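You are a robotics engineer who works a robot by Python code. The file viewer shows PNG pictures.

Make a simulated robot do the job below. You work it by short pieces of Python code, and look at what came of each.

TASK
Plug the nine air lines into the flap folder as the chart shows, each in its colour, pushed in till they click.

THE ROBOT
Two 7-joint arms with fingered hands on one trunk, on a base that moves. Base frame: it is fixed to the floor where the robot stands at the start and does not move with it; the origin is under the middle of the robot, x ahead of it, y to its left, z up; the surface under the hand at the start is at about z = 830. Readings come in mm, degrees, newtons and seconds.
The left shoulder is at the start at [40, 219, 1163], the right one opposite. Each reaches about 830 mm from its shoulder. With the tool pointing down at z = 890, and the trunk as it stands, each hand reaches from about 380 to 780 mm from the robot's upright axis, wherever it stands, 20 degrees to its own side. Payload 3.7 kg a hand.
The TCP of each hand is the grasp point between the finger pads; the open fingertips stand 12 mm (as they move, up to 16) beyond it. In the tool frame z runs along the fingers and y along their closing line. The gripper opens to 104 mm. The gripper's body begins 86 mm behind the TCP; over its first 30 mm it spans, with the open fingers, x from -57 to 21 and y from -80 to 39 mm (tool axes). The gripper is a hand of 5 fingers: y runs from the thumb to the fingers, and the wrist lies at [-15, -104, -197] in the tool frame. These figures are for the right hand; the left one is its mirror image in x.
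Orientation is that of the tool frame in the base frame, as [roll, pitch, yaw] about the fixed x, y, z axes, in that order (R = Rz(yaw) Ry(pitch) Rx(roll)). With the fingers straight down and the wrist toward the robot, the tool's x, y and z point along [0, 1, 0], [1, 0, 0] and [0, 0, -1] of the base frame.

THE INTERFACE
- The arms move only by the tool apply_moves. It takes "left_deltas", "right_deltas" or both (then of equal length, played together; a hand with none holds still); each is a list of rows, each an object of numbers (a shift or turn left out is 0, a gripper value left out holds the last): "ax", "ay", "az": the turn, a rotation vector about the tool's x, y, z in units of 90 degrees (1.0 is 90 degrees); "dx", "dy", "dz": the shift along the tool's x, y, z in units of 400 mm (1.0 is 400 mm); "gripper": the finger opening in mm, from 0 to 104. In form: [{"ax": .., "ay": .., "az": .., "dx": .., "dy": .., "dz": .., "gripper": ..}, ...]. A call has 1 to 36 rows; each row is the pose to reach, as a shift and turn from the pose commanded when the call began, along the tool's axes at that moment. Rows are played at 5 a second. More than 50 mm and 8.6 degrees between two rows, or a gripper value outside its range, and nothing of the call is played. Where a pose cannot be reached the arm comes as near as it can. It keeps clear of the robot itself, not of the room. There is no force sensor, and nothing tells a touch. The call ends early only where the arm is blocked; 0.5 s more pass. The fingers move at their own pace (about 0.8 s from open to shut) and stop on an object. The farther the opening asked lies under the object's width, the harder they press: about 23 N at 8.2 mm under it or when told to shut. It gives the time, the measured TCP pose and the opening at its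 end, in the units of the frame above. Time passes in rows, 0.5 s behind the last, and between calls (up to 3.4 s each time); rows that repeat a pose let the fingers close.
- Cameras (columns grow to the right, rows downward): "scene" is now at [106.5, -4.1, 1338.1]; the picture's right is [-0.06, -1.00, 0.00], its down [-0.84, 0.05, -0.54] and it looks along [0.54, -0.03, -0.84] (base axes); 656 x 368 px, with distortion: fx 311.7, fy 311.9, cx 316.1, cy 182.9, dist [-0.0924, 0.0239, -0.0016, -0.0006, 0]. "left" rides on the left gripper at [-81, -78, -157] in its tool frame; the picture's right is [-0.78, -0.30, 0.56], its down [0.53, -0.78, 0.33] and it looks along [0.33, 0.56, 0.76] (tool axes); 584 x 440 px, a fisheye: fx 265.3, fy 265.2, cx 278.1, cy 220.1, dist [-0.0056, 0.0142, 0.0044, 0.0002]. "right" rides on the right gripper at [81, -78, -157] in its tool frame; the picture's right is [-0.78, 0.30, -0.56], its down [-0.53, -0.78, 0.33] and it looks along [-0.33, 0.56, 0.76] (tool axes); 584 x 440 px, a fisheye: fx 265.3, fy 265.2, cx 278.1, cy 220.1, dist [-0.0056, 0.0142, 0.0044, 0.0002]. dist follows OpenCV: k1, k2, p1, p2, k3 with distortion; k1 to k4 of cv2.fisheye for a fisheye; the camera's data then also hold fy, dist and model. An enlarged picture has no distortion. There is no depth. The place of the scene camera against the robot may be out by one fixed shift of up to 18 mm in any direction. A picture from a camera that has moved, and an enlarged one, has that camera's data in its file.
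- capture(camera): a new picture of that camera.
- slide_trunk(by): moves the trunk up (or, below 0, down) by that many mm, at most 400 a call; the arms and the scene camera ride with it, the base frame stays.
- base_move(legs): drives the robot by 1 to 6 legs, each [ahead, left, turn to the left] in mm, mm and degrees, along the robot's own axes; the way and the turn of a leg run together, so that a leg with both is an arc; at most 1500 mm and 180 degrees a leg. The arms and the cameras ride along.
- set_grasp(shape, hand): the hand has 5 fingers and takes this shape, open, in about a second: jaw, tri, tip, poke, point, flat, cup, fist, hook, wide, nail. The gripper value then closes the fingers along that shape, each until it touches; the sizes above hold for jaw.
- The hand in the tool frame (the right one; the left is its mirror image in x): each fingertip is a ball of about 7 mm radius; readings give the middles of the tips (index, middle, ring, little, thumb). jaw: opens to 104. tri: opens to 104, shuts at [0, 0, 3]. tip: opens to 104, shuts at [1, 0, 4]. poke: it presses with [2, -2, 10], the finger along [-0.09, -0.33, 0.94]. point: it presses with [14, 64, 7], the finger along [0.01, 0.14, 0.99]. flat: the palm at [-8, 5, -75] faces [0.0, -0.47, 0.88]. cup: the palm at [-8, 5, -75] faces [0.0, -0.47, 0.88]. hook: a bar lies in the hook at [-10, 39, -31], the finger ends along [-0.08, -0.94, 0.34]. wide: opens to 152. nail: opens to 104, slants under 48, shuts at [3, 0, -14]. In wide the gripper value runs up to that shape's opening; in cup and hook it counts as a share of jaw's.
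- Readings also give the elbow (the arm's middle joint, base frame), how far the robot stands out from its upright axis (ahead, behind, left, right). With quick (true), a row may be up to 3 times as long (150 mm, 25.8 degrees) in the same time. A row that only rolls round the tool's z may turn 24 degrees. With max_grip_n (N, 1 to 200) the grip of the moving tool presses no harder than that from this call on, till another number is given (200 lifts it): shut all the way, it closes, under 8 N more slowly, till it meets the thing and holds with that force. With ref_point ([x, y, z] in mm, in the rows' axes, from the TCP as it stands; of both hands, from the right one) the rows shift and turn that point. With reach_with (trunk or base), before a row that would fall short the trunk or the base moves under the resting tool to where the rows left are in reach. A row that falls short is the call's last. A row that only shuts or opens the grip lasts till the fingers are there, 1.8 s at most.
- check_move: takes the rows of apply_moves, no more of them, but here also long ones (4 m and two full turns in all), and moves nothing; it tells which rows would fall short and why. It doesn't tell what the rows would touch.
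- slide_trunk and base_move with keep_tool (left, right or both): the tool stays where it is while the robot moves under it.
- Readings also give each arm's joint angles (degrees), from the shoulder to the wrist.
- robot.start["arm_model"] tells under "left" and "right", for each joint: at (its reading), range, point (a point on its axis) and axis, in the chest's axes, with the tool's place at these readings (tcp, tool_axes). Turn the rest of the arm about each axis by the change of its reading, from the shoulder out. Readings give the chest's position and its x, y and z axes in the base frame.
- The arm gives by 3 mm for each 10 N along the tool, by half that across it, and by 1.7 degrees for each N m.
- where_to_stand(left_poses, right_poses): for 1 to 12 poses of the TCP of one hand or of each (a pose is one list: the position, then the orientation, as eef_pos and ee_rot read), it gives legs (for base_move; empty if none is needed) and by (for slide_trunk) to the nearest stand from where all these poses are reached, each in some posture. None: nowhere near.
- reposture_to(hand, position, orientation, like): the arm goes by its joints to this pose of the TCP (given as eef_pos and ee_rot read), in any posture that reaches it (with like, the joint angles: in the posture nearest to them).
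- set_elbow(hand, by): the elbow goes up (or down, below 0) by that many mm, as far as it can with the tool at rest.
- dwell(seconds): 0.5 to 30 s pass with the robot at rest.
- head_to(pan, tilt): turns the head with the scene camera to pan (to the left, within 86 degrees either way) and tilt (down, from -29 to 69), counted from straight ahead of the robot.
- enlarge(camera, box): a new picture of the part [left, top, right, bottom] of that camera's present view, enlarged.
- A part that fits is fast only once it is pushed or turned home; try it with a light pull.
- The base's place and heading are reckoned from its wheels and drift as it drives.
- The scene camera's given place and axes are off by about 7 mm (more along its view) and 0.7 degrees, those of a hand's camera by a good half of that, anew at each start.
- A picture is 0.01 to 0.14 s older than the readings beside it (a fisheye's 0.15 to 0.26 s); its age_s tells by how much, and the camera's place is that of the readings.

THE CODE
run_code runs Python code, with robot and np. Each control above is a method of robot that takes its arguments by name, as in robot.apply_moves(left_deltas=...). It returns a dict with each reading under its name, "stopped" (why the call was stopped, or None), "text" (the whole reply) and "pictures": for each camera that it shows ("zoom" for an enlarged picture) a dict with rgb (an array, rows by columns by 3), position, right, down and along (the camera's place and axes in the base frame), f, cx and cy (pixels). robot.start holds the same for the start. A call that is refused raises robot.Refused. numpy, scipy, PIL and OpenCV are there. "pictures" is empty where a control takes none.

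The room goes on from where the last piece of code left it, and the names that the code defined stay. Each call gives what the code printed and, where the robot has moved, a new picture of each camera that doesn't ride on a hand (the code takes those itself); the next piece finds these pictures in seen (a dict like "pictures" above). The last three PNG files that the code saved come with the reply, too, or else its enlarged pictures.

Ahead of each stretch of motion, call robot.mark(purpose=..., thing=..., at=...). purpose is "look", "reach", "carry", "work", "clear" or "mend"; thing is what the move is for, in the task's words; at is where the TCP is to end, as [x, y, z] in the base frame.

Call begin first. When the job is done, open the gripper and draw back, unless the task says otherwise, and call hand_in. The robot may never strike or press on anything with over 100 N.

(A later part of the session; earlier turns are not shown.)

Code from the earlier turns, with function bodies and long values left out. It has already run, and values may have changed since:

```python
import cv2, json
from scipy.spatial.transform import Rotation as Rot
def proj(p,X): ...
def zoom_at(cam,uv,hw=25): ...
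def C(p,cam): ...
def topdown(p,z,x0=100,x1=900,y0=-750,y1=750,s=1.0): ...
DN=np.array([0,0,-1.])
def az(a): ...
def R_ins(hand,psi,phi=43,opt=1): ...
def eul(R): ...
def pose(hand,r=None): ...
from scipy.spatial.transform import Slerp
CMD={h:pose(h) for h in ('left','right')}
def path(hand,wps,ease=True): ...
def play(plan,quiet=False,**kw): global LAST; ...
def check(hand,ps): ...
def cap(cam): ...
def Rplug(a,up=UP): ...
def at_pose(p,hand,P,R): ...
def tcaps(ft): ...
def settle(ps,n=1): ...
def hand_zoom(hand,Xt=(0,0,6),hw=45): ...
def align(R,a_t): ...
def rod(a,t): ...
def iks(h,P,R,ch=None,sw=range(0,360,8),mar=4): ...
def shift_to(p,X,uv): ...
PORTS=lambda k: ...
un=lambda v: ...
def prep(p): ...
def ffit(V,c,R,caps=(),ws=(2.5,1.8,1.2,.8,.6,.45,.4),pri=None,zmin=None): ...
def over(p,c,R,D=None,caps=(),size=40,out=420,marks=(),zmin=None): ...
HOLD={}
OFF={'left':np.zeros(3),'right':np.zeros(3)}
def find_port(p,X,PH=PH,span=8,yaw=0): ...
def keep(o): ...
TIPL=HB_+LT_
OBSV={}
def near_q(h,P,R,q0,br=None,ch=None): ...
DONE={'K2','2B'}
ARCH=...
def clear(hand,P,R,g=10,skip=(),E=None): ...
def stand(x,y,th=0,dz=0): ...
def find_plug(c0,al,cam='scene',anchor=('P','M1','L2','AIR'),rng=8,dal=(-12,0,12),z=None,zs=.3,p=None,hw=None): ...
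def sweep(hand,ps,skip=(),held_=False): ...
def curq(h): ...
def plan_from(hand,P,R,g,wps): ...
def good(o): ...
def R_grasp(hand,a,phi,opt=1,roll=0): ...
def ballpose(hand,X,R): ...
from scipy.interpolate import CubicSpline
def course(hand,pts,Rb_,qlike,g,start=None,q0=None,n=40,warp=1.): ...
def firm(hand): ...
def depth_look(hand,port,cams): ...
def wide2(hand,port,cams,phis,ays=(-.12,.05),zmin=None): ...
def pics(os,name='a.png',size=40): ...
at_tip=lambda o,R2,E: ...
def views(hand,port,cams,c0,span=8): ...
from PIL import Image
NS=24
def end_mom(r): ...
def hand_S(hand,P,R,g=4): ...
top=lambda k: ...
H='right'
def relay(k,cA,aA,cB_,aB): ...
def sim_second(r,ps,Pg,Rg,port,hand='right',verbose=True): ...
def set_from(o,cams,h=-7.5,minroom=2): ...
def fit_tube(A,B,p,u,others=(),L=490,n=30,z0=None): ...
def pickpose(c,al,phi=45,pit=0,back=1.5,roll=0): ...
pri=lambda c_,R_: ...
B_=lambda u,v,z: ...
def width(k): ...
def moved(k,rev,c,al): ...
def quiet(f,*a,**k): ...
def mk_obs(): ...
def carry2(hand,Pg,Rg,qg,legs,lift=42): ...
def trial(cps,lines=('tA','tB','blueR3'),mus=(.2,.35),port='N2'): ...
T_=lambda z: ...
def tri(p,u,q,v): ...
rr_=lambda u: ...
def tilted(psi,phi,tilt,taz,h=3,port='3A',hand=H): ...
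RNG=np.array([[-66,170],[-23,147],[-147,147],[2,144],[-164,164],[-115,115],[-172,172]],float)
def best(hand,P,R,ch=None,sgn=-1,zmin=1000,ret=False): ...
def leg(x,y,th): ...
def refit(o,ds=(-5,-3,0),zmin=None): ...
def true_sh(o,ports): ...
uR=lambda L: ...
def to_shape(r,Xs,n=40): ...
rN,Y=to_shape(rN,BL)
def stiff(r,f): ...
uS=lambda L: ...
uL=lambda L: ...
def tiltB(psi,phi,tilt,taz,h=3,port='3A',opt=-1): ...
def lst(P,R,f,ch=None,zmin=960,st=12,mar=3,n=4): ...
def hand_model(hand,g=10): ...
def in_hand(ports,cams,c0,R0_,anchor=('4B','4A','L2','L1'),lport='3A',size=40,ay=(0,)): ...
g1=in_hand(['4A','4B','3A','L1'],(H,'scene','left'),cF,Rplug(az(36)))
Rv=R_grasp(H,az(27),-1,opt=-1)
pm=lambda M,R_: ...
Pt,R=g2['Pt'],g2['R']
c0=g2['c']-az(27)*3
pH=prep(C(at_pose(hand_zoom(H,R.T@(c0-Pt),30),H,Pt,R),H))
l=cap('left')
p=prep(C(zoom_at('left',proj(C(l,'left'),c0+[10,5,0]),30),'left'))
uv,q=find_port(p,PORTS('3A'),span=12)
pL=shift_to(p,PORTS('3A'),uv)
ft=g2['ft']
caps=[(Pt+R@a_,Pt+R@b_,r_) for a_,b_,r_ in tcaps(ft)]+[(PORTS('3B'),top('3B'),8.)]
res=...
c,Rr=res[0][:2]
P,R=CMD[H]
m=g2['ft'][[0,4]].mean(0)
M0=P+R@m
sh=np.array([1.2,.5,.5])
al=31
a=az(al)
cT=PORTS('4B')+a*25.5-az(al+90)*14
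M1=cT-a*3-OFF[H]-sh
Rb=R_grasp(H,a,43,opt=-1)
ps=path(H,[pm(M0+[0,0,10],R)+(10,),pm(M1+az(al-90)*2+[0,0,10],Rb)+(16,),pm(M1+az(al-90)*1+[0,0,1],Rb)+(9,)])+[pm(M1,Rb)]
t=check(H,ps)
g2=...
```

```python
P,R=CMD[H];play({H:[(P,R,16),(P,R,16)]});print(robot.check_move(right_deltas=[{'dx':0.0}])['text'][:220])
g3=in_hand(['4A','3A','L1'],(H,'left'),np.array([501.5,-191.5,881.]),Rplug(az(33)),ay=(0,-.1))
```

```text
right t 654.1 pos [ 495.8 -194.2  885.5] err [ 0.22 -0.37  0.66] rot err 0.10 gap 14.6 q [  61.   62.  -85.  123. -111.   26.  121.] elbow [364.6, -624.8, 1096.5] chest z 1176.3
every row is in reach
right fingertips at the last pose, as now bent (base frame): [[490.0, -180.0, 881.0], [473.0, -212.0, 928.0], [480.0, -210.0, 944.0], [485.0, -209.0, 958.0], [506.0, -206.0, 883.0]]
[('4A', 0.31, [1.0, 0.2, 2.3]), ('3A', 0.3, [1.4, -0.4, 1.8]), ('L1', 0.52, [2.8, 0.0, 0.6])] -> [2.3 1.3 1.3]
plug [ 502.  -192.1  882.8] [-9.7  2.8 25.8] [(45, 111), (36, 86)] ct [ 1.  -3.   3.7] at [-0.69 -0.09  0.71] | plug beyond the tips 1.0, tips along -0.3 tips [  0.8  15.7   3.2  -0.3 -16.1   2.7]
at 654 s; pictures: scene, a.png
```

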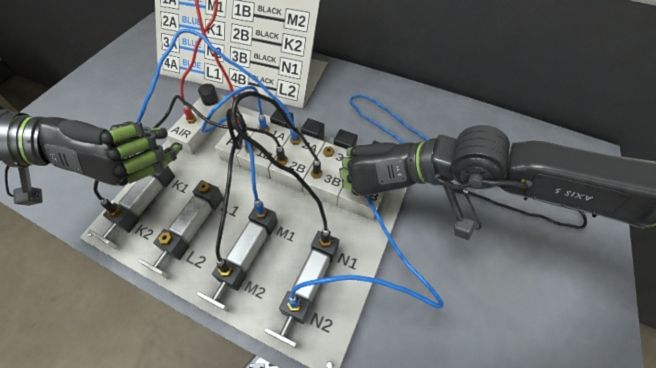

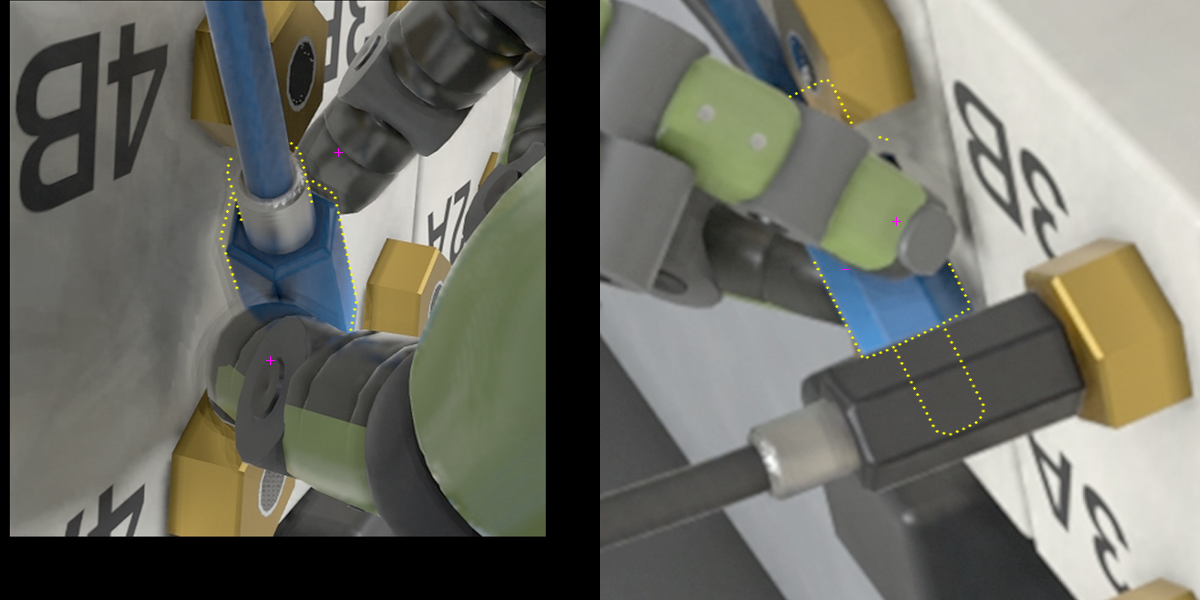

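```python
P,R=CMD[H];P1=P+[0,0,1.0]-R[:,1]*1.2-az(31)*1.
play({H:[(P1,R,16),(P1,R,0),(P1,R,0)]},max_grip_n=200)
g4=in_hand(['4A','3A','L1'],(H,'left'),np.array([502,-192,882.8]),Rplug(az(30)),ay=(0,-.1),size=30)
```

```text
right t 655.6 pos [ 497.  -194.9  885.9] err [1.66 0.47 0.06] rot err 0.10 gap 6.0 q [  61.   62.  -85.  123. -110.   26.  120.] elbow [362.4, -625.0, 1097.7] chest z 1176.3
[('4A', 0.41, [0.8, -0.1, 1.4]), ('L1', 0.5, [2.7, -0.1, -0.1])] -> [2.1 1.2 0.4]
plug [ 503.2 -192.5  883. ] [51.5  3.6 28.3] [(74, 88), (36, 90)] ct [-0.7 -2.7  5.1] at [-0.69 -0.05  0.73] | plug beyond the tips 0.7, tips along -2.6 tips [  0.7   9.7   3.2   0.4 -12.4   2.4]
at 656 s; pictures: scene, a.png
```

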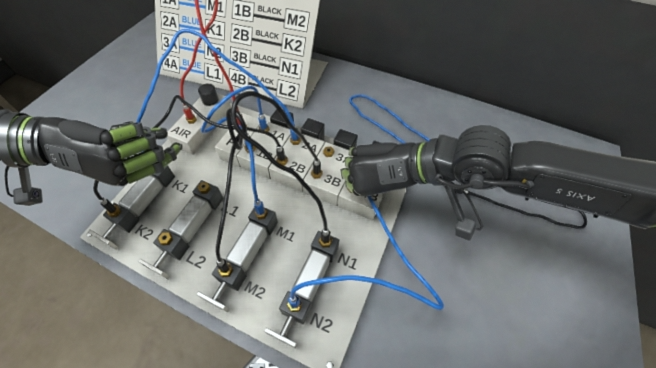

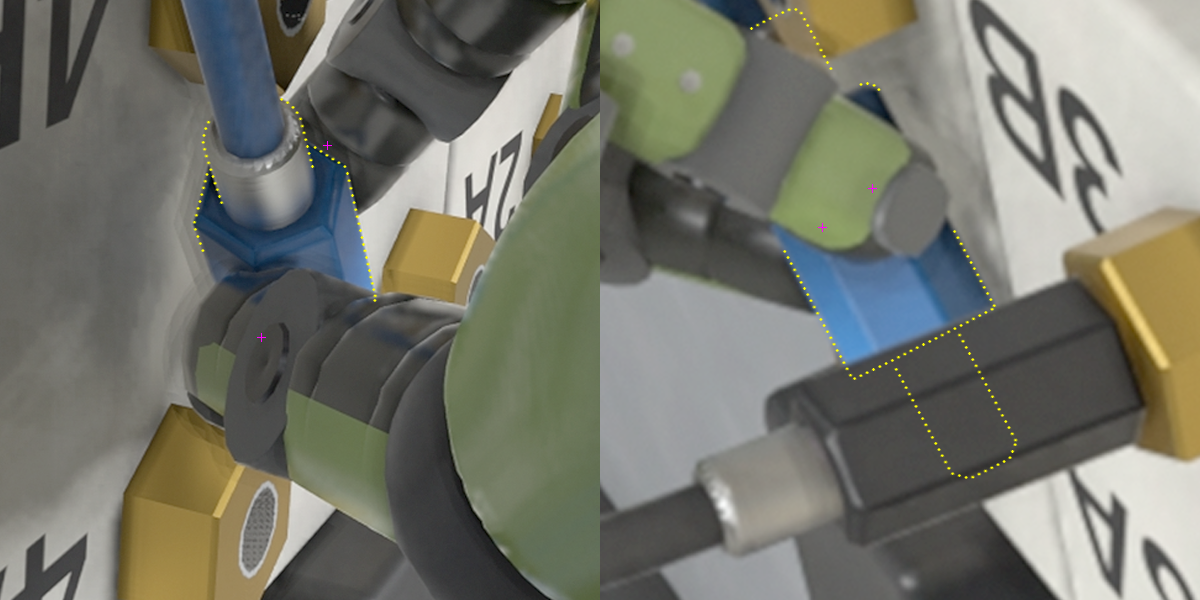

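```python
ct,at=g4['ct'].copy(),g4['at'].copy();ct[1]=-1.8;at=un(at*[1,.3,1]);HOLD[H]=(ct,at);Pg,Rg=CMD[H];cG=g4['c']
ARCH['3B']=fit_tube(top('N1'),top('3B'),C(cap('scene'),'scene'),np.array([(326,232),(322,207),(308,184),(290,168),(268,155),(250,143),(235,127),(229,108),(235,97),(250,94),(270,101),(290,124),(305,143),(316,162)],float),z0=150)
obsA=mk_obs();rC=rN.copy();rC.obs=obsA;X0=rC.X[25].copy();R0e=rC.Rs[-1].copy()
for t in np.linspace(.1,1,10): a_=az(37-8*t);c_=X0+(cG-X0)*t+[0,0,10*np.sin(np.pi*t)];rC.step(pin_=[(25,c_),(26,c_+a_*25.5)],n=8)
def loads(r,ps,Pg,Rg,verbose=True):
    r=r.copy();Rrel=Rg.T@r.Rs[-1];xt=Rg.T@(r.X[NS]-Pg-OFF[H]);prev=(Pg,Rg);L=[];at_=Rrel[:,0];n_=un(np.cross([0,1,0],at_));n_*=np.sign(n_[2])
    for P,R,g in ps:
        sl=Slerp([0,1],Rot.from_matrix([prev[1],R]))
        for t in(.34,.67,1):
            P_=prev[0]+(P-prev[0])*t+OFF[H];R_=sl(t).as_matrix();r.obs=(obsA,hand_S(H,P_,R_,12));r.step(hold=(P_+R_@xt,R_@Rrel),n=4)
        prev=(P,R);Mt,pull,tw,F=end_mom(r);L.append([pull@(R@n_)/1000,pull@R[:,1]/1000,tw/1000])
    r.step(hold=(P_+R_@xt,R_@Rrel),n=30);Mt,pull,tw,F=end_mom(r);L.append([pull@(R@n_)/1000,pull@R[:,1]/1000,tw/1000]);L=np.array(L).round().astype(int)
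    if verbose:
        for nm,v in zip(('hinge','side ','twist'),L.T): print('  ',nm,' '.join('%d'%x for x in v[::2]),'|',v[-1])
        print('   apex',r.X[12].round())
    return r,L
def insB(psi,tilt,taz,h,sh=(1,1,0)):
    R=rod(az(taz+90),np.radians(tilt))@align(R_ins(H,psi,opt=-1),at);return PORTS('3A')+[0,0,h]-R@(ct+at*TIPL)-OFF[H]-np.array(sh),R
def via_q(wps,q0,P0,R0_,n=24):
    out=[];st=(P0,R0_);q=np.array(q0,float)
    for pts,R,ql in wps:
        out+=quiet(course,H,[np.array(p,float) for p in pts],R,ql,0,start=st,q0=q,n=n);st=(np.array(pts[-1],float),R);q=near_q(H,st[0],R,np.array(ql,float))
    return out
Pa,Ra=insB(120,20,185,8);Pl=Pg+[0,-2,16];CP={}
for nm,pts in(('short',[Pl+[10,-10,45],Pa+[-4,-25,35],Pa+[0,-4,9]]),('slack',[(450,-250,975),(430,-260,1010),(480,-215,985),Pa+[0,-4,9]])):
    w=[(Pl,Rg,0,12)]+via_q([(pts,Ra,[45,50,-62,112,-128,28,-128])],curq(H),Pl,Rg,n=40)+[(Pa,Ra,0,9)];cps=plan_from(H,Pg,Rg,0,w);CP[nm]=cps;print(nm,len(cps),check(H,cps[::2]+cps[-1:])[:120]);sweep(H,cps[::2]);rr,L=loads(rC,cps,Pg,Rg)
```

```text
len 488 cost 21.6 [[362, -164, 922], [364, -158, 967], [367, -146, 1010], [369, -123, 1048], [371, -88, 1076], [388, -51, 1092], [428, -32, 1091], [465, -41, 1069], [483, -62, 1035], [485, -85, 997], [484, -107, 957]]
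short 36 every row is in reach
right 
hard  13 21 24 28 32 33 33 35 36 30 27 25 18 25 34 45 56 49
plugs 50 56 63 68 65 65 72 78 77 75 74 72 69 63 56 49 43 37
arch  53 63 63 60 61 66 75 84 82 80 79 77 72 65 59 53 47 41
tips  66 66 69 71 74 75 76 75 73 70 66 63 57 52 46 41 38 36
   hinge 5 1 -5 -12 -19 -27 -34 -42 -53 -53 -55 -59 -56 -24 10 11 7 11 9 | 9
   side  5 10 16 20 24 26 27 24 26 27 27 0 -12 -37 -36 -28 -21 -18 -18 | -18
   twist 0 1 1 2 2 3 3 3 4 4 4 10 5 7 3 3 5 6 6 | 6
   apex [ 372.  -69. 1107.]
slack 36 right hand would fall short: row 8, 9 (row 8: joint 4 at its end (1 is at the shoulder); short by 18.0 mm and 12.0 degre
hard  13 23 33 47 62 77 96 99 99 99 99 81 63 43 40 47 55 49
plugs 50 63 69 70 74 85 99 99 99 99 99 99 96 83 72 58 46 37
arch  53 67 61 58 65 79 97 99 99 99 99 99 99 87 75 62 50 41
tips  66 71 80 91 99 99 99 99 99 99 99 99 87 71 58 46 39 36
   hinge 5 1 -4 -10 -16 -20 -24 -28 -33 -41 -39 -41 -51 -27 8 11 13 12 9 | 9
   side  5 10 16 22 26 30 33 35 36 31 28 18 -10 -33 -34 -25 -23 -18 -18 | -18
   twist 0 1 1 2 2 2 3 3 3 4 4 4 5 9 5 4 5 6 6 | 6
   apex [ 372.  -69. 1107.]
at 656 s; pictures: scene
```

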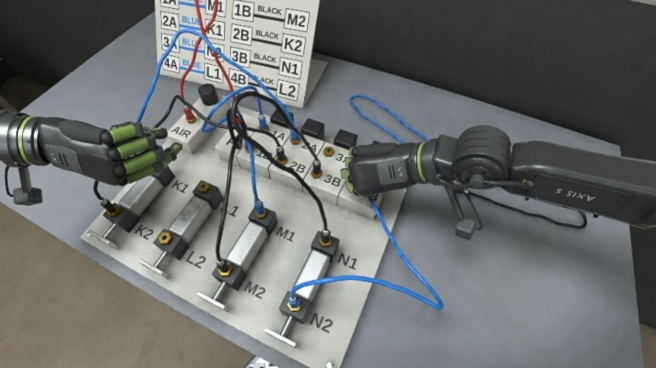

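```python
def slerp_w(P0,R0_,pts,R1_,n=24):
    pts=np.array([P0]+list(pts));s=np.r_[0,np.cumsum(np.linalg.norm(np.diff(pts,axis=0),axis=1))];cs=CubicSpline(s/s[-1],pts,bc_type='natural');sl=Slerp([0,1],Rot.from_matrix([R0_,R1_]))
    return [(cs(t),sl(t).as_matrix(),0) for t in np.linspace(0,1,n+1)[1:]]
for psi in(190,170,150,135):
    Pa,Ra=insB(psi,25,195,7);Pl=Pg+[0,-1,14]
    cps=plan_from(H,Pg,Rg,0,[(Pl,Rg,0,12)]+slerp_w(Pl,Rg,[Pl+[12,10,22],Pa+[-4,-8,10]],Ra)+[(Pa,Ra,0,9)]);Pu,Ru=insB(psi,0,0,-5)
    print('PSI',psi,len(cps),check(H,cps)[:110].replace('\n',' '),np.round(clear(H,Pa+OFF[H],Ra)),lst(Pa,Ra,lambda q:q[5]>0 and q[4]<0 and q[6]>0,n=2),'| upright',np.round(clear(H,Pu+OFF[H],Ru)),lst(Pu,Ru,lambda q:q[5]>0 and q[4]<0 and q[6]>0,n=2))
    rr,L=loads(rC,cps+plan_from(H,Pa,Ra,0,[(Pa,Ra,0),(Pa,Ra,0),(Pu+[0,0,8],Ru,0)]),Pg,Rg)
```

```text
PSI 190 11 every row is in reach right  [43. 30. 27.  0.] [49, 11, -23, 73, -107, 106, 138] z987 [106, 21, -137, 73, -7, 55, 106] z1245 | upright [26. 21. 19.  0.] [68, 2, -31, 23, -100, 110, 128] z1073 [84, 5, -127, 23, -7, 96, 118] z1129
   hinge 5 14 21 27 30 30 30 33 37 | 37
   side  4 1 -3 -7 -11 -12 -12 -10 -8 | -8
   twist 0 0 -1 -1 -2 -2 -2 -3 -3 | -3
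   apex [ 387. -271. 1014.]
PSI 170 12 every row is in reach right  [42. 37. 41.  0.] [43, 24, -30, 86, -96, 84, 153] z974 [102, 34, -129, 86, -10, 37, 114] z1222 | upright [28. 33. 32.  0.] [49, 5, -9, 56, -112, 108, 153] z986 [89, 24, -121, 56, -11, 67, 131] z1163
   hinge 5 13 19 24 26 26 26 27 32 34 | 34
   side  4 0 -6 -13 -18 -21 -22 -21 -20 -20 | -20
   twist 0 0 -1 -2 -3 -4 -4 -4 -4 -5 | -5
   apex [ 389. -268. 1004.]
PSI 150 14 every row is in reach right  [39. 41. 47.  0.] [37, 37, -37, 98, -93, 57, 168] z980 [95, 46, -120, 98, -15, 17, 123] z1185 | upright [29. 43. 47.  0.] [69, 40, -82, 78, -52, 52, 166] z1090 [96, 34, -127, 78, -5, 40, 137] z1191
   hinge 5 11 16 20 21 20 19 19 20 25 27 | 27
   side  4 -1 -8 -15 -21 -26 -30 -30 -30 -30 -30 | -30
   twist 0 0 -1 -2 -3 -4 -5 -5 -5 -6 -6 | -6
   apex [ 392. -264.  993.]
PSI 135 15 every row is in reach right  [37. 37. 43.  0.]  | upright [28. 45. 51.  0.] [91, 44, -117, 91, -27, 22, 162] z1173
   hinge 5 10 15 17 17 16 14 12 12 16 20 | 20
   side  4 -1 -9 -16 -23 -29 -33 -34 -34 -35 -36 | -36
   twist 0 -1 -1 -2 -3 -4 -6 -6 -6 -6 -7 | -7
   apex [ 394. -259.  984.]
at 656 s; pictures: scene
```

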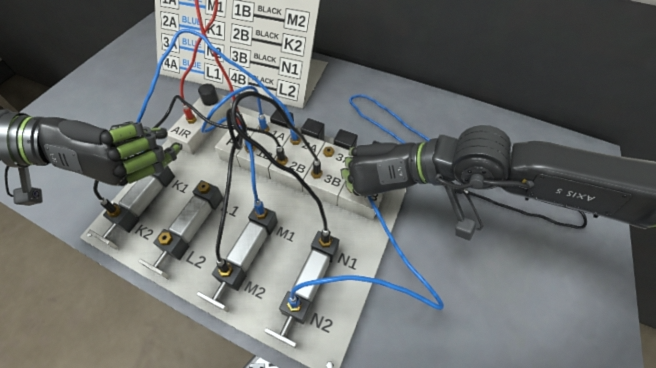

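```python
Pa,Ra=insB(178,23,200,7,sh=(1.5,1,.3));Pl=Pg+[0,-1,14]
cps=plan_from(H,Pg,Rg,0,[(Pl,Rg,0,12)]+slerp_w(Pl,Rg,[Pl+[12,10,22],Pa+[-4,-8,10]],Ra)+[(Pa,Ra,0,9)]);t=check(H,cps);print(t);sweep(H,cps)
print('nose z',[round(float((P+OFF[H]+R@(ct+at*27))[2]-884.6)) for P,R,g in cps])
if 'every row' in t:
    robot.mark(purpose='carry',thing='blue air line, second plug to port 3A',at=list(Pa));r=play({H:cps});firm(H);OBSV['left']=cap('left');OBSV['scene']=cap('scene')
    o=wide2(H,'3A',('right','left','scene'),(131,138,146,154),ays=(-.1,.1,.3));o=refit(o,ds=(-3,0,3));pics([o])
```

```text
every row is in reach
right 
hard  13 23 32 38 42 45 47 48 50 52 48 42
plugs 50 47 43 41 39 37 35 34 34 36 36 35
arch  52 52 49 46 44 41 39 38 37 39 39 39
tips  65 61 57 54 50 46 42 39 35 34 33 34
nose z [8, 13, 16, 19, 21, 21, 21, 20, 18, 17, 13, 7]
right t 658.5 pos [ 533.  -137.4  920.6] err [ 1.42  2.32 -0.62] rot err 0.16 gap 6.1 q [ 72.  37. -80.  79. -57.  62. 139.] elbow [440.9, -507.1, 1100.1] chest z 1177.4
tips [  0.7   9.7   3.2   0.4 -12.4   2.4]
t 658.5 tip [0.3 0.2 7.3] uv 0.2 0.3 tilt 25.3 phi 135.9 axis [ 0.41  0.13 -0.9 ] ct [-1.4 -0.5  4.8] [(14, 86), (89, 112), (28, 35)] [0.2  0.75 0.73] [0. 0. 0.] [  0.7   9.7   3.2   0.4 -12.4   2.4]
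t 658.5 tip [0.3 0.2 7.4] tilt 25.3 phi 135.8 axis [ 0.41  0.13 -0.9 ] ct [-1.4 -0.5  4.8] at [-0.72 -0.01  0.7 ] [(18, 86), (90, 113), (28, 35)]
at 659 s; pictures: scene, a.png
```

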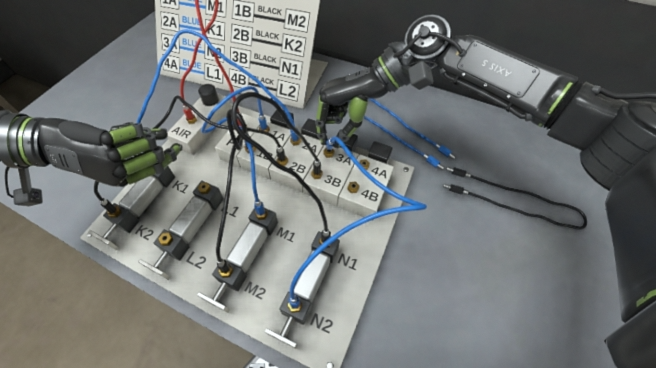

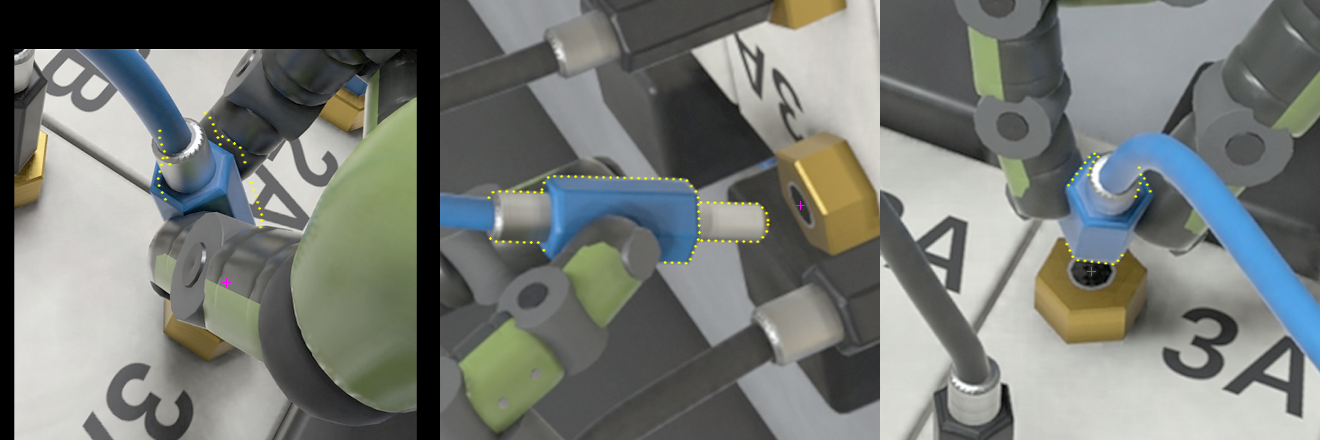

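```python
cams2=('left','scene');o['V']=o['V'][1:];o['q']=o['q'][1:];o=refit(o,ds=(0,));o['sh']=np.array([2.,1.5,-.3]);o['P']=o['P']+o['sh'];o['ct']=o['R'].T@(o['c']-o['P']);keep(o);print(o['ct'].round(1))
def look2(prev,cams,zmin=None,dphi=(-5,0,5),ds=(-2,0,2)):
    hand=prev['hand'];P,R=CMD[hand];P=P+OFF[hand]+prev['sh'];c0=P+R@prev['ct'];o=views(hand,prev['port'],cams,c0);o['sh']=prev['sh'];o['P']=P;o['caps']=[(P+R@a,P+R@b,r_) for a,b,r_ in tcaps(o['ft'])];o['zmin']=zmin;o['c']=c0;o['Rr']=R@prev['R'].T@prev['Rr']
    o=refit(o,ds=ds,zmin=zmin);print('   q',np.round(o['q'],2),'tips',o['ft'][[0,4]].ravel());return o
R=CMD[H][1];R1_=Slerp([0,1],Rot.from_matrix([R,align(R,o['at'])]))(.75).as_matrix();ps=settle(path(H,[at_tip(o,R1_,np.array([0,0,4.]))+(8,)]));t=check(H,ps+[at_tip(o,align(R,o['at']),np.array([0,0,-22.]))]);print(t)
os_=[]
if 'every row' in t:
    play({H:ps});o2=look2(o,cams2);os_.append(o2);base=pose(H)[0]-CMD[H][0]
    if good(o2) and -o2['Rr'][2,0]>.965 and np.linalg.norm(o2['tip'][:2])<5:
        keep(o2);R=CMD[H][1];a=R@o2['at'];Ru=align(R,o2['at']);Rh=Slerp([0,1],Rot.from_matrix([R,Ru]))(.5).as_matrix();e=np.linalg.norm(o2['tip'][:2])
        robot.mark(purpose='work',thing='blue air line plug into port 3A',at=list(at_tip(o2,Ru,np.array([0,0,-7.5]))[0]))
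        play({H:[at_tip(o2,R,np.array([0,0,2.5])-np.r_[a[:2],0]*1.5)]*(2 if e>1.5 else 1)+[at_tip(o2,R,np.array([0,0,-.5])),at_tip(o2,R,np.array([0,0,-3.5])),at_tip(o2,Rh,np.array([0,0,-5.5])),at_tip(o2,Ru,np.array([0,0,-7.5]))]})
        o3=look2(o2,cams2,zmin=PORTS('3A')[2],ds=(-6,-3,0));os_.append(o3)
    pics(os_)
```

```text
t 658.5 tip [0.4 0.1 7.4] tilt 25.3 phi 136.0 axis [ 0.41  0.13 -0.9 ] ct [-1.4 -0.5  4.8] at [-0.72 -0.02  0.69] [(89, 112), (29, 35)]
[ 0.7 -1.9  5. ]
every row is in reach
right 
right t 660.3 pos [ 540.5 -135.9  920.1] err [-0.18  0.98  1.  ] rot err 0.35 gap 6.1 q [ 73.  26. -80.  56. -48.  80. 141.] elbow [451.1, -443.3, 1095.7] chest z 1177.4
t 660.3 tip [-0.3 -1.1  4. ] tilt 7.4 phi 137.2 axis [ 0.13  0.03 -0.99] ct [ 1.4 -3.   5.6] at [-0.73 -0.02  0.68] [(87, 116), (36, 63)]
   q [0.78 0.77] tips [  0.7   9.7   3.2   0.4 -12.4   2.4]
right t 662.0 pos [ 545.  -134.1  909.3] err [0.18 0.82 2.2 ] rot err 0.24 gap 6.0 q [ 72.  19. -81.  41. -46.  88. 139.] elbow [454.1, -410.3, 1086.4] chest z 1177.4
t 662.0 tip [-0.1  0.  -4.6] tilt 2.5 phi 137.1 axis [-0.   -0.04 -1.  ] ct [ 3.5 -1.7  3.7] at [-0.73 -0.06  0.68] [(71, 95), (39, 50)]
   q [0.64 0.64] tips [  0.7   9.7   3.2   1.1 -12.3   3.6]
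at 662 s; pictures: scene, a.png
```

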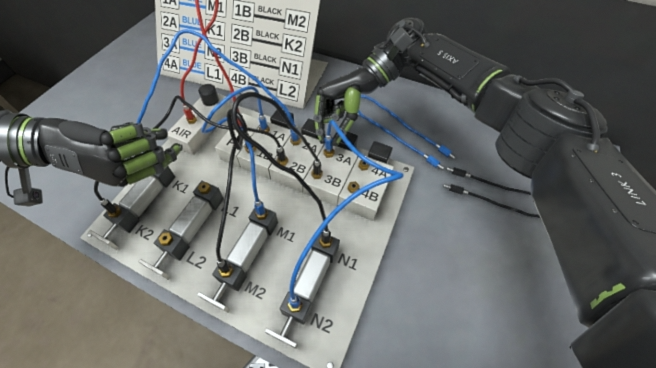

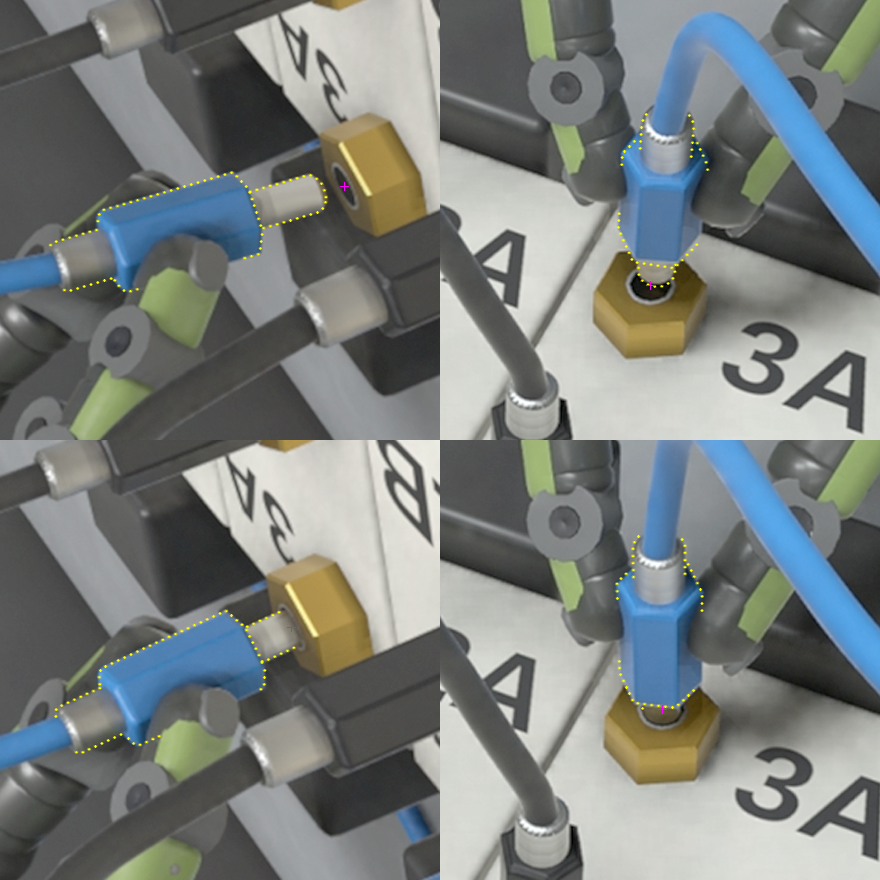

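```python
P,R=CMD[H];f=un(R[:,2]*[1,1,0]);ps=[(P+[0,0,-d]+f*d*.09,R,0) for d in(4,9,13,16.5)]
robot.mark(purpose='work',thing='blue air line plug into port 3A',at=list(P-[0,0,9]));play({H:ps});d=depth_look(H,'3A',cams2);pics([d])
```

```text
right t 663.2 pos [ 545.6 -133.3  900.3] err [2.26 1.53 9.7 ] rot err 0.57 gap 6.8 q [ 72.  18. -81.  39. -46.  88. 137.] elbow [451.0, -403.0, 1084.1] chest z 1177.3
depth -10.0 axis [ 0.01 -0.06 -1.  ] [(54, 74), (34, 41)] q [0.51 0.56] tips [  1.9   9.8   4.7   3.7 -12.3   3.8] along [0.6, 0.4] phi 138
at 663 s; pictures: scene, a.png
```

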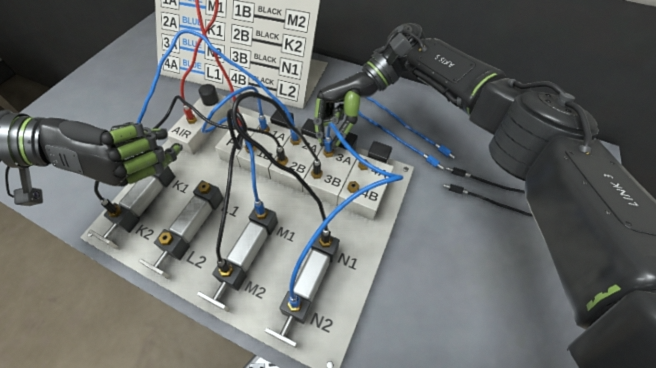

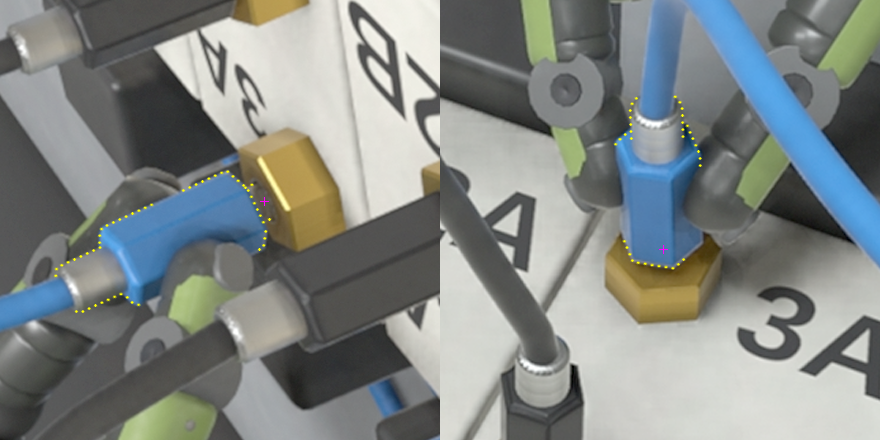

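```python
P,R=CMD[H];play({H:[(P+[0,-1.2*d/6,-d]+f*d*.09,R,0) for d in(3,6)]});d=depth_look(H,'3A',cams2);pics([d])
```

```text
right t 664.0 pos [ 546.4 -136.1  895.6] err [ 3.6 -0.1 11. ] rot err 0.70 gap 7.2 q [ 71.  18. -81.  38. -46.  88. 136.] elbow [451.1, -402.7, 1079.3] chest z 1177.3
depth -13.6 axis [ 0.01 -0.03 -1.  ] [(51, 75), (31, 40)] q [0.44 0.3 ] tips [  1.9   9.8   4.7   4.1 -11.6   1.8] along [2.0, -0.4] phi 138
at 664 s; pictures: scene, a.png
```

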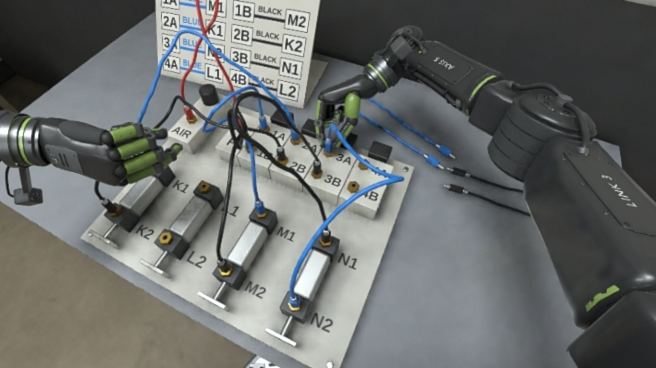

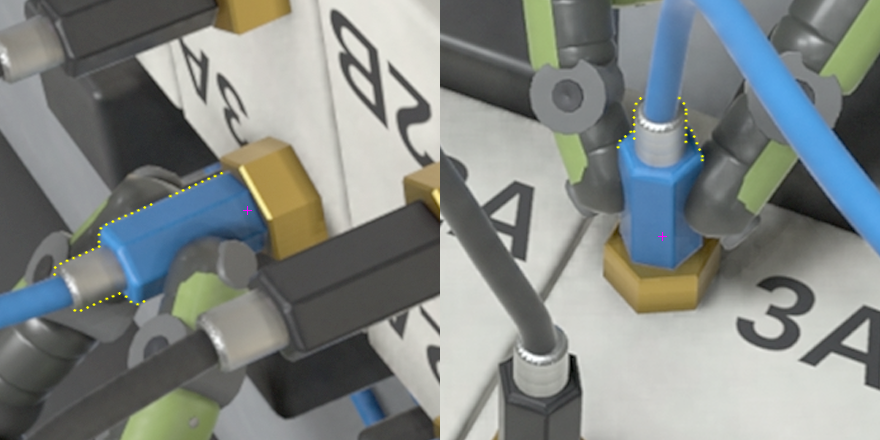

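```python
P,R=CMD[H];robot.mark(purpose='work',thing='air line plug in port 3A, light pull',at=list(P+[0,0,12]))
play({H:[(P+[0,0,7]-f*1.2,R,0),(P+[0,0,12.3]-f*2,R,0)]});d=depth_look(H,'3A',cams2);pics([d])
b=cap('scene');l=cap('left');r_=cap('right');Image.fromarray(np.hstack([cv2.resize(b['rgb'][60:330,200:480],(684,660),interpolation=cv2.INTER_CUBIC),cv2.resize(r_['rgb'],(876,660))])).save('b.png')
```

```text
right t 664.7 pos [ 546.6 -134.9  897.4] err [1.8  1.22 0.5 ] rot err 0.26 gap 6.8 q [ 72.  18. -81.  40. -46.  88. 138.] elbow [451.2, -403.6, 1082.4] chest z 1176.7
depth -13.8 axis [ 0.01 -0.04 -1.  ] [(51, 67), (32, 40)] q [0.44 0.3 ] tips [  0.8   9.7   2.9   3.  -12.2   1.9] along [1.6, 0.5] phi 138
at 665 s; pictures: scene, a.png, b.png
```

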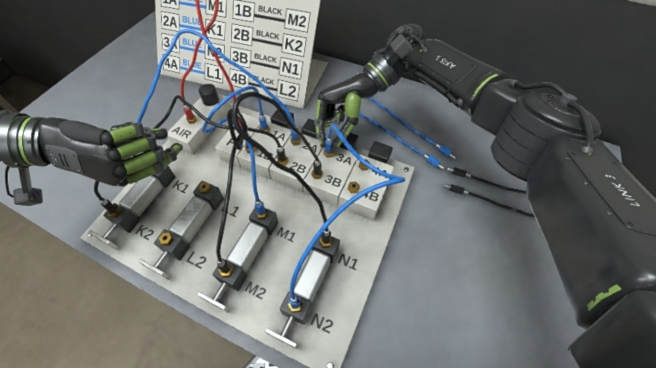

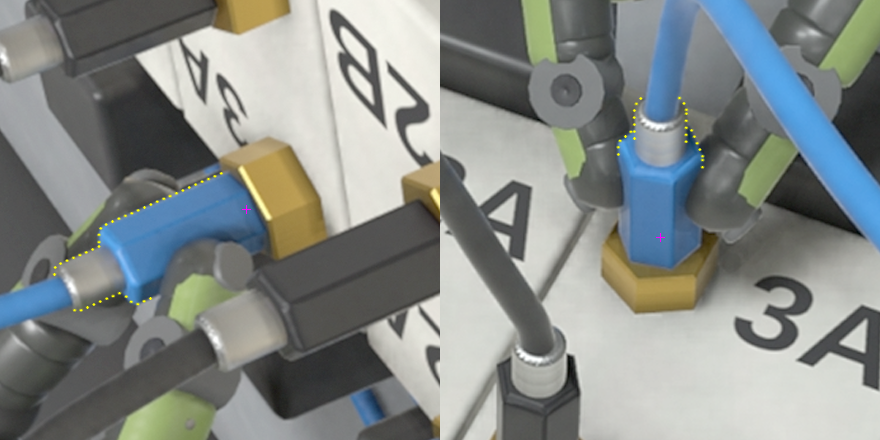

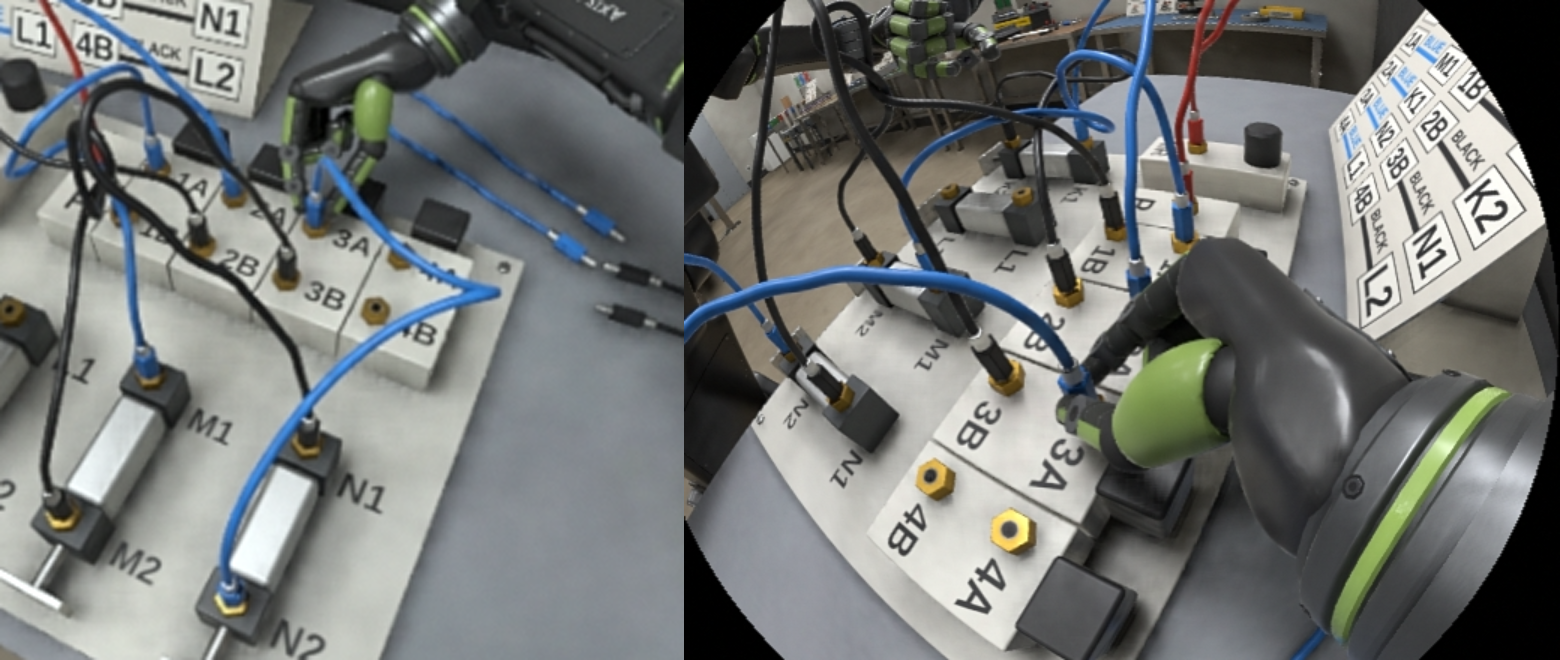

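```python
DONE.add('3A');pSf=C(b,'scene');P,R=CMD[H];pR=C(at_pose(r_,H,P+OFF[H]+[2,1.5,0],R),H);k_=684/280
uS=lambda L:np.array([(200+x/k_-.3,60+y/k_-.3) for x,y in L]);uR=lambda L:np.array([((x-684)/1.5-.17,y/1.5-.17) for x,y in L])
ARCH['3A']=fit_tube(top('N2'),top('3A'),pSf,uS([(230,590),(230,545),(255,475),(300,410),(360,355),(420,315),(470,298),(497,293),(465,285),(420,258),(375,215),(345,178),(328,162),(320,172),(318,188)]),[(pR,uR([(690,328),(730,300),(800,280),(880,273),(950,282),(1010,303),(1050,335),(1070,372)])),(pR,uR([(690,260),(730,283),(765,320)]))],z0=130)
obsA=mk_obs();print(len(obsA.data))
def cmap(port,psis,phi=44):
    print(port.ljust(10),''.join('%5d'%p for p in psis))
    for opt in(1,-1):
        PS_=[tiltB(p,phi,0,0,h=-4,port=port,opt=opt) for p in psis];cl=np.array([clear(H,P,R) for P,R in PS_])
        for nm,i in(('hard',0),('plugs',1),('arch',2)): print(('AB'[opt<0]+' '+nm).ljust(10),''.join('%5d'%min(v,99) for v in cl[:,i]))
        print(('AB'[opt<0]+' q6>0').ljust(10),''.join('%5d'%best(H,P,R,sgn=1) for P,R in PS_))
for k in('4A','4B'): cmap(k,range(-30,200,15))
```

```text
len 495 cost 88.0 [[255, -140, 922], [262, -142, 966], [294, -149, 996], [325, -168, 1023], [346, -194, 1052], [371, -229, 1060], [400, -236, 1033], [429, -208, 1014], [463, -181, 1001], [496, -154, 993], [528, -141, 964]]
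45080
4A           -30  -15    0   15   30   45   60   75   90  105  120  135  150  165  180  195
A hard        27   27   27   27   28   28   27   27   27   27   27   27   28   27   26   26
A plugs       21   26   32   41   53   61   67   72   68   62   56   49   43   36   25   16
A arch       -49  -33  -11    0   13   19   24   30   38   46   55   53   46   36   24   13
A q6>0         6    0    6   16   23   32   42   49   38   24   13    3    0    0    0    0
B hard        27   28   28   28   29   29   27   27   27   27   27   28   29   28   24   22
B plugs       22   25   33   41   52   61   66   71   67   61   55   48   42   35   25   17
B arch       -22  -11  -33  -37  -47  -20   -4   28   47   65   58   52   45   35   23   13
B q6>0        10   12   13   13   12    9    0    0   10   25   22   20   27   31   33   19
4B           -30  -15    0   15   30   45   60   75   90  105  120  135  150  165  180  195
A hard        27   27   27   27   28   29   29   30   30   30   30   30   30   29   29   29
A plugs       21   33   41   42   47   52   59   69   68   62   56   45   35   27   23   16
A arch       -26   -8  -15  -16  -14  -12   -5    1    7   13   18   24   25    8   -7  -10
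A q6>0         9    0    0    7   13   21   30   40   45   33   22   14    7    3    0    2
B hard        28   28   28   28   29   30   30   31   31   31   22   22   22   25   23   22
B plugs        4   10   21   32   39   47   59   69   67   61   55   45   36   26   10   -9
B arch       -36  -14  -27  -32  -20    5    1    1   13   31   49   38   28   18    6   -6
B q6>0         9   12   14   12   12    7    0    0    0   15   24   14   20   28   35   31
at 665 s; pictures: none, as the robot has not moved
```

```python
ANC=('4B','4A','L2','L1')
PB=[find_plug(c,al,anchor=ANC)[:3] for c,al in(((616,-344),-118),((647,-379),-118),((593,-403),83),((550,-399),83))]
Image.fromarray(np.hstack([p[2] for p in PB])).save('a.png');Image.fromarray(topdown(C(cap('scene'),'scene'),826.5,300,850,-720,-100,.6)).save('b.png')
cB=PB[0][0]
for opt in(1,-1):
  for phi in(-45,-30,-15,0,15,30):
    R_=R_grasp(H,az(-118),phi,opt=opt);P_=ballpose(H,cB,R_);print('AB'[opt<0],phi,np.round(clear(H,P_,R_,20)),lst(P_,R_,lambda q:q[5]>0,n=2,zmin=1000))
```

```text
scene tied to ['4B', '4A', 'L2', 'L1'] [-0.34 -0.05  0.06  0.01 -0.03  0.  ]
plug [ 604.2 -348.5  830.1] az -124.1 pitch -0.4 [(77, 101)]
scene tied to ['4B', '4A', 'L2', 'L1'] [-0.34 -0.04  0.07  0.01 -0.03  0.  ]
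plug [ 638.6 -373.8  830.1] az -126.1 pitch -0.4 [(76, 98)]
scene tied to ['4B', '4A', 'L2', 'L1'] [-0.34 -0.05  0.07  0.01 -0.03  0.  ]
plug [ 587.4 -403.   830.1] az 81.2 pitch -0.3 [(82, 105)]
scene tied to ['4B', '4A', 'L2', 'L1'] [-0.34 -0.05  0.06  0.01 -0.03  0.  ]
plug [ 544.1 -396.2  830.1] az 82.2 pitch -0.1 [(86, 108)]
A -45 [ 12. 194. 198.   0.] [36, 47, -31, 66, -70, 90, 28] z1007 [92, 51, -138, 66, -2, 67, -4] z1169
A -30 [ 15. 178. 183.   0.] [44, 45, -37, 65, -79, 96, 41] z1019 [94, 1, 135, 65, 79, 96, -27] z1183
A -15 [ 18. 164. 170.   0.] [47, 35, -30, 60, -97, 110, 51] z1010 [94, -2, 135, 60, 69, 93, -11] z1187
A 0 [ 18. 152. 159.   0.] [59, 32, -48, 49, -95, 112, 57] z1044 [92, -3, 136, 49, 59, 95, 7] z1173
A 15 [ 18. 142. 146.   0.] [74, 23, -88, 29, -73, 109, 56] z1096 [85, 18, -139, 29, -28, 100, 48] z1136
A 30 [ 16. 131. 138.   0.] 
B -45 [  7. 208. 139.   0.] 
B -30 [ 16. 183. 121.   0.] 
B -15 [ 18. 143.  92.   0.] [29, 52, -44, 113, -160, 81, -85] z1004 [95, 55, -129, 113, -148, 62, -47] z1183
B 0 [ 18. 103.  72.   0.] [40, 46, -52, 107, -159, 96, -93] z1006 [104, 41, -139, 107, -130, 66, -53] z1222
B 15 [18. 66. 55.  0.] [47, 38, -58, 98, -161, 108, -101] z1006 [100, 33, -133, 98, -119, 78, -66] z1209
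B 30 [15. 43. 34.  0.] [68, 34, -88, 87, -143, 109, -95] z1075 [100, 20, -140, 87, -106, 81, -76] z1214
at 665 s; pictures: a.png, b.png
```

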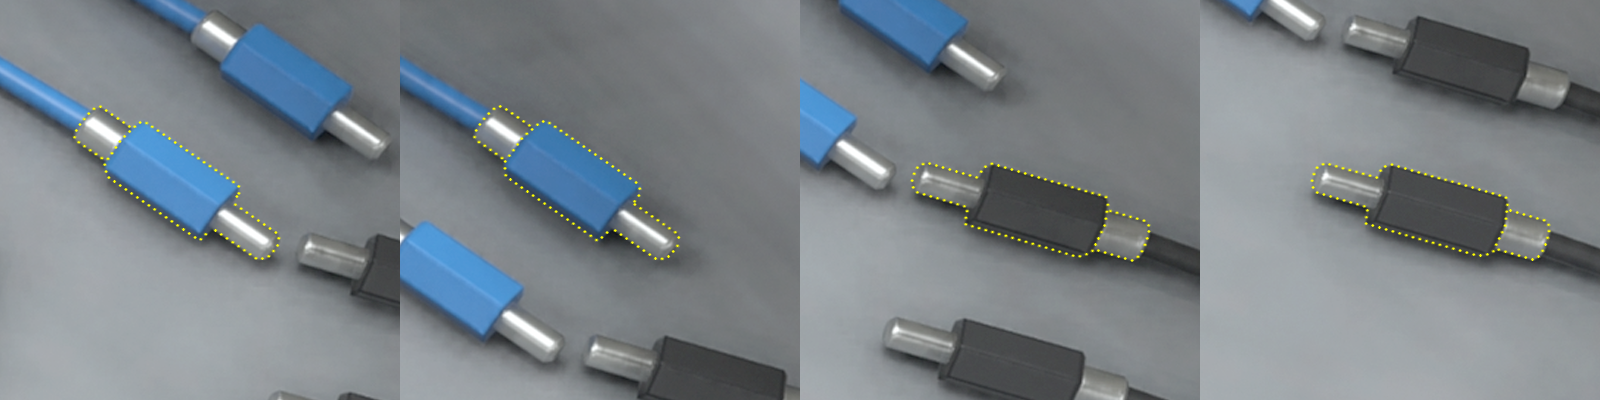

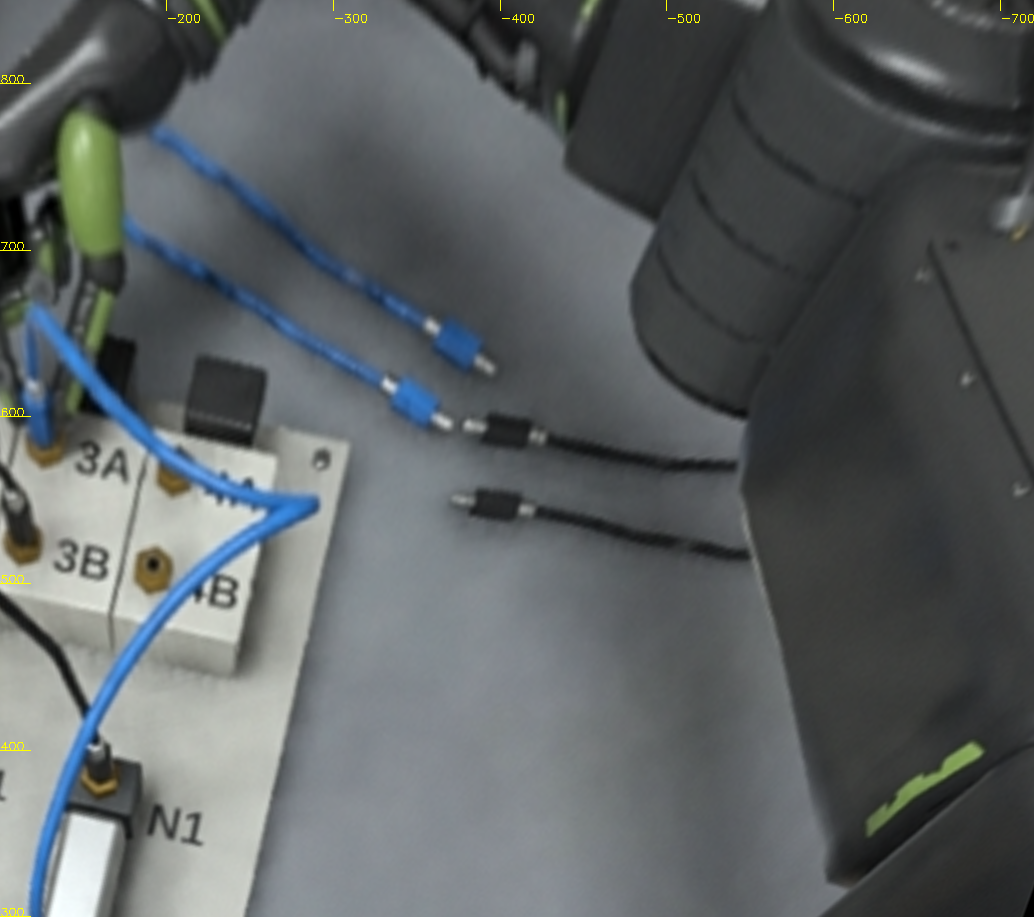

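```python
def clearE(P,R,ch,sgn=1,opt=None):
    """best posture: joint margin, and the forearm's room"""
    S=[(q,E) for q,E in iks(H,P,R,ch,sw=range(0,360,10),mar=4) if E[2]>1000 and q[5]*sgn>0 and q[2]<40]
    if not S: return 0,0
    return int(max(min((q-RNG[:,0]).min(),(RNG[:,1]-q).min()) for q,E in S)),len(S)
ST=[(53,-203,15.6),(-40,-200,15),(-100,-200,15),(-150,-100,10),(-100,-100,0),(-150,0,0),(-100,100,0),(-150,-200,25)]
for port in('L1','L2'):
  psis=range(-45,70,15);print(port.ljust(20),''.join('%5d'%p for p in psis))
  for opt in(1,-1):
    PS_=[tiltB(p,44,0,0,h=-4,port=port,opt=opt) for p in psis];cl=np.array([clear(H,P,R) for P,R in PS_])
    for nm,i in(('hard',0),('plugs',1),('arch',2)): print(('AB'[opt<0]+' '+nm).ljust(20),''.join('%5d'%min(v,99) for v in cl[:,i]))
    if opt==1:
        for s in ST: print(str(s).ljust(20),''.join('%5d'%clearE(P,R,stand(*s))[0] for P,R in PS_))
```

```text
L1                     -45  -30  -15    0   15   30   45   60
A hard                  28   27   27   27   27   27   27   28
A plugs                 56   62   67   36   30   44   37   36
A arch                  28   44   39   15   -6  -32  -32  -24
(53, -203, 15.6)         0    0    9   11    5    9   36   38
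(-40, -200, 15)          0    8   14   13    9   29   38   37
(-100, -200, 15)         0   10   14   15   17   36   36   32
(-150, -100, 10)        13   19   16   11   32   44   41   35
(-100, -100, 0)          4   10   14   12   29   33   31   26
(-150, 0, 0)            17   18   10   20   45   45   41   33
(-100, 100, 0)          17    6    4   22   36   45   56   52
(-150, -200, 25)        14   21   21   13   20   47   48   44
B hard                  29   28   28   28   28   28   28   29
B plugs                 43   40   53   59   43   38   20    8
B arch                 -14    0   25   55   38   21    9   -6
L2                     -45  -30  -15    0   15   30   45   60
A hard                  28   27   27   27   27   27   27   27
A plugs                 56   62   73   65   54   44   37   36
A arch                  56   64   74   69   53   36   18  -11
(53, -203, 15.6)         0    0    0    0    5    0   12   30
(-40, -200, 15)          0    0    5    9    7    7   32   34
(-100, -200, 15)         0    0    9   12    8   19   34   34
(-150, -100, 10)         8   14   14    6    9   35   45   43
(-100, -100, 0)          0    5    9    7    7   32   34   32
(-150, 0, 0)            13   16    7    4   22   39   47   45
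(-100, 100, 0)          20   10    0    0   15   21   30   40
(-150, -200, 25)         7   14   18   14    8   23   47   47
B hard                  28   28   28   28   28   28   28   28
B plugs                 50   62   73   66   57   38   20    8
B arch                  42   60   75   70   61   43   25    7
at 665 s; pictures: none, as the robot has not moved
```

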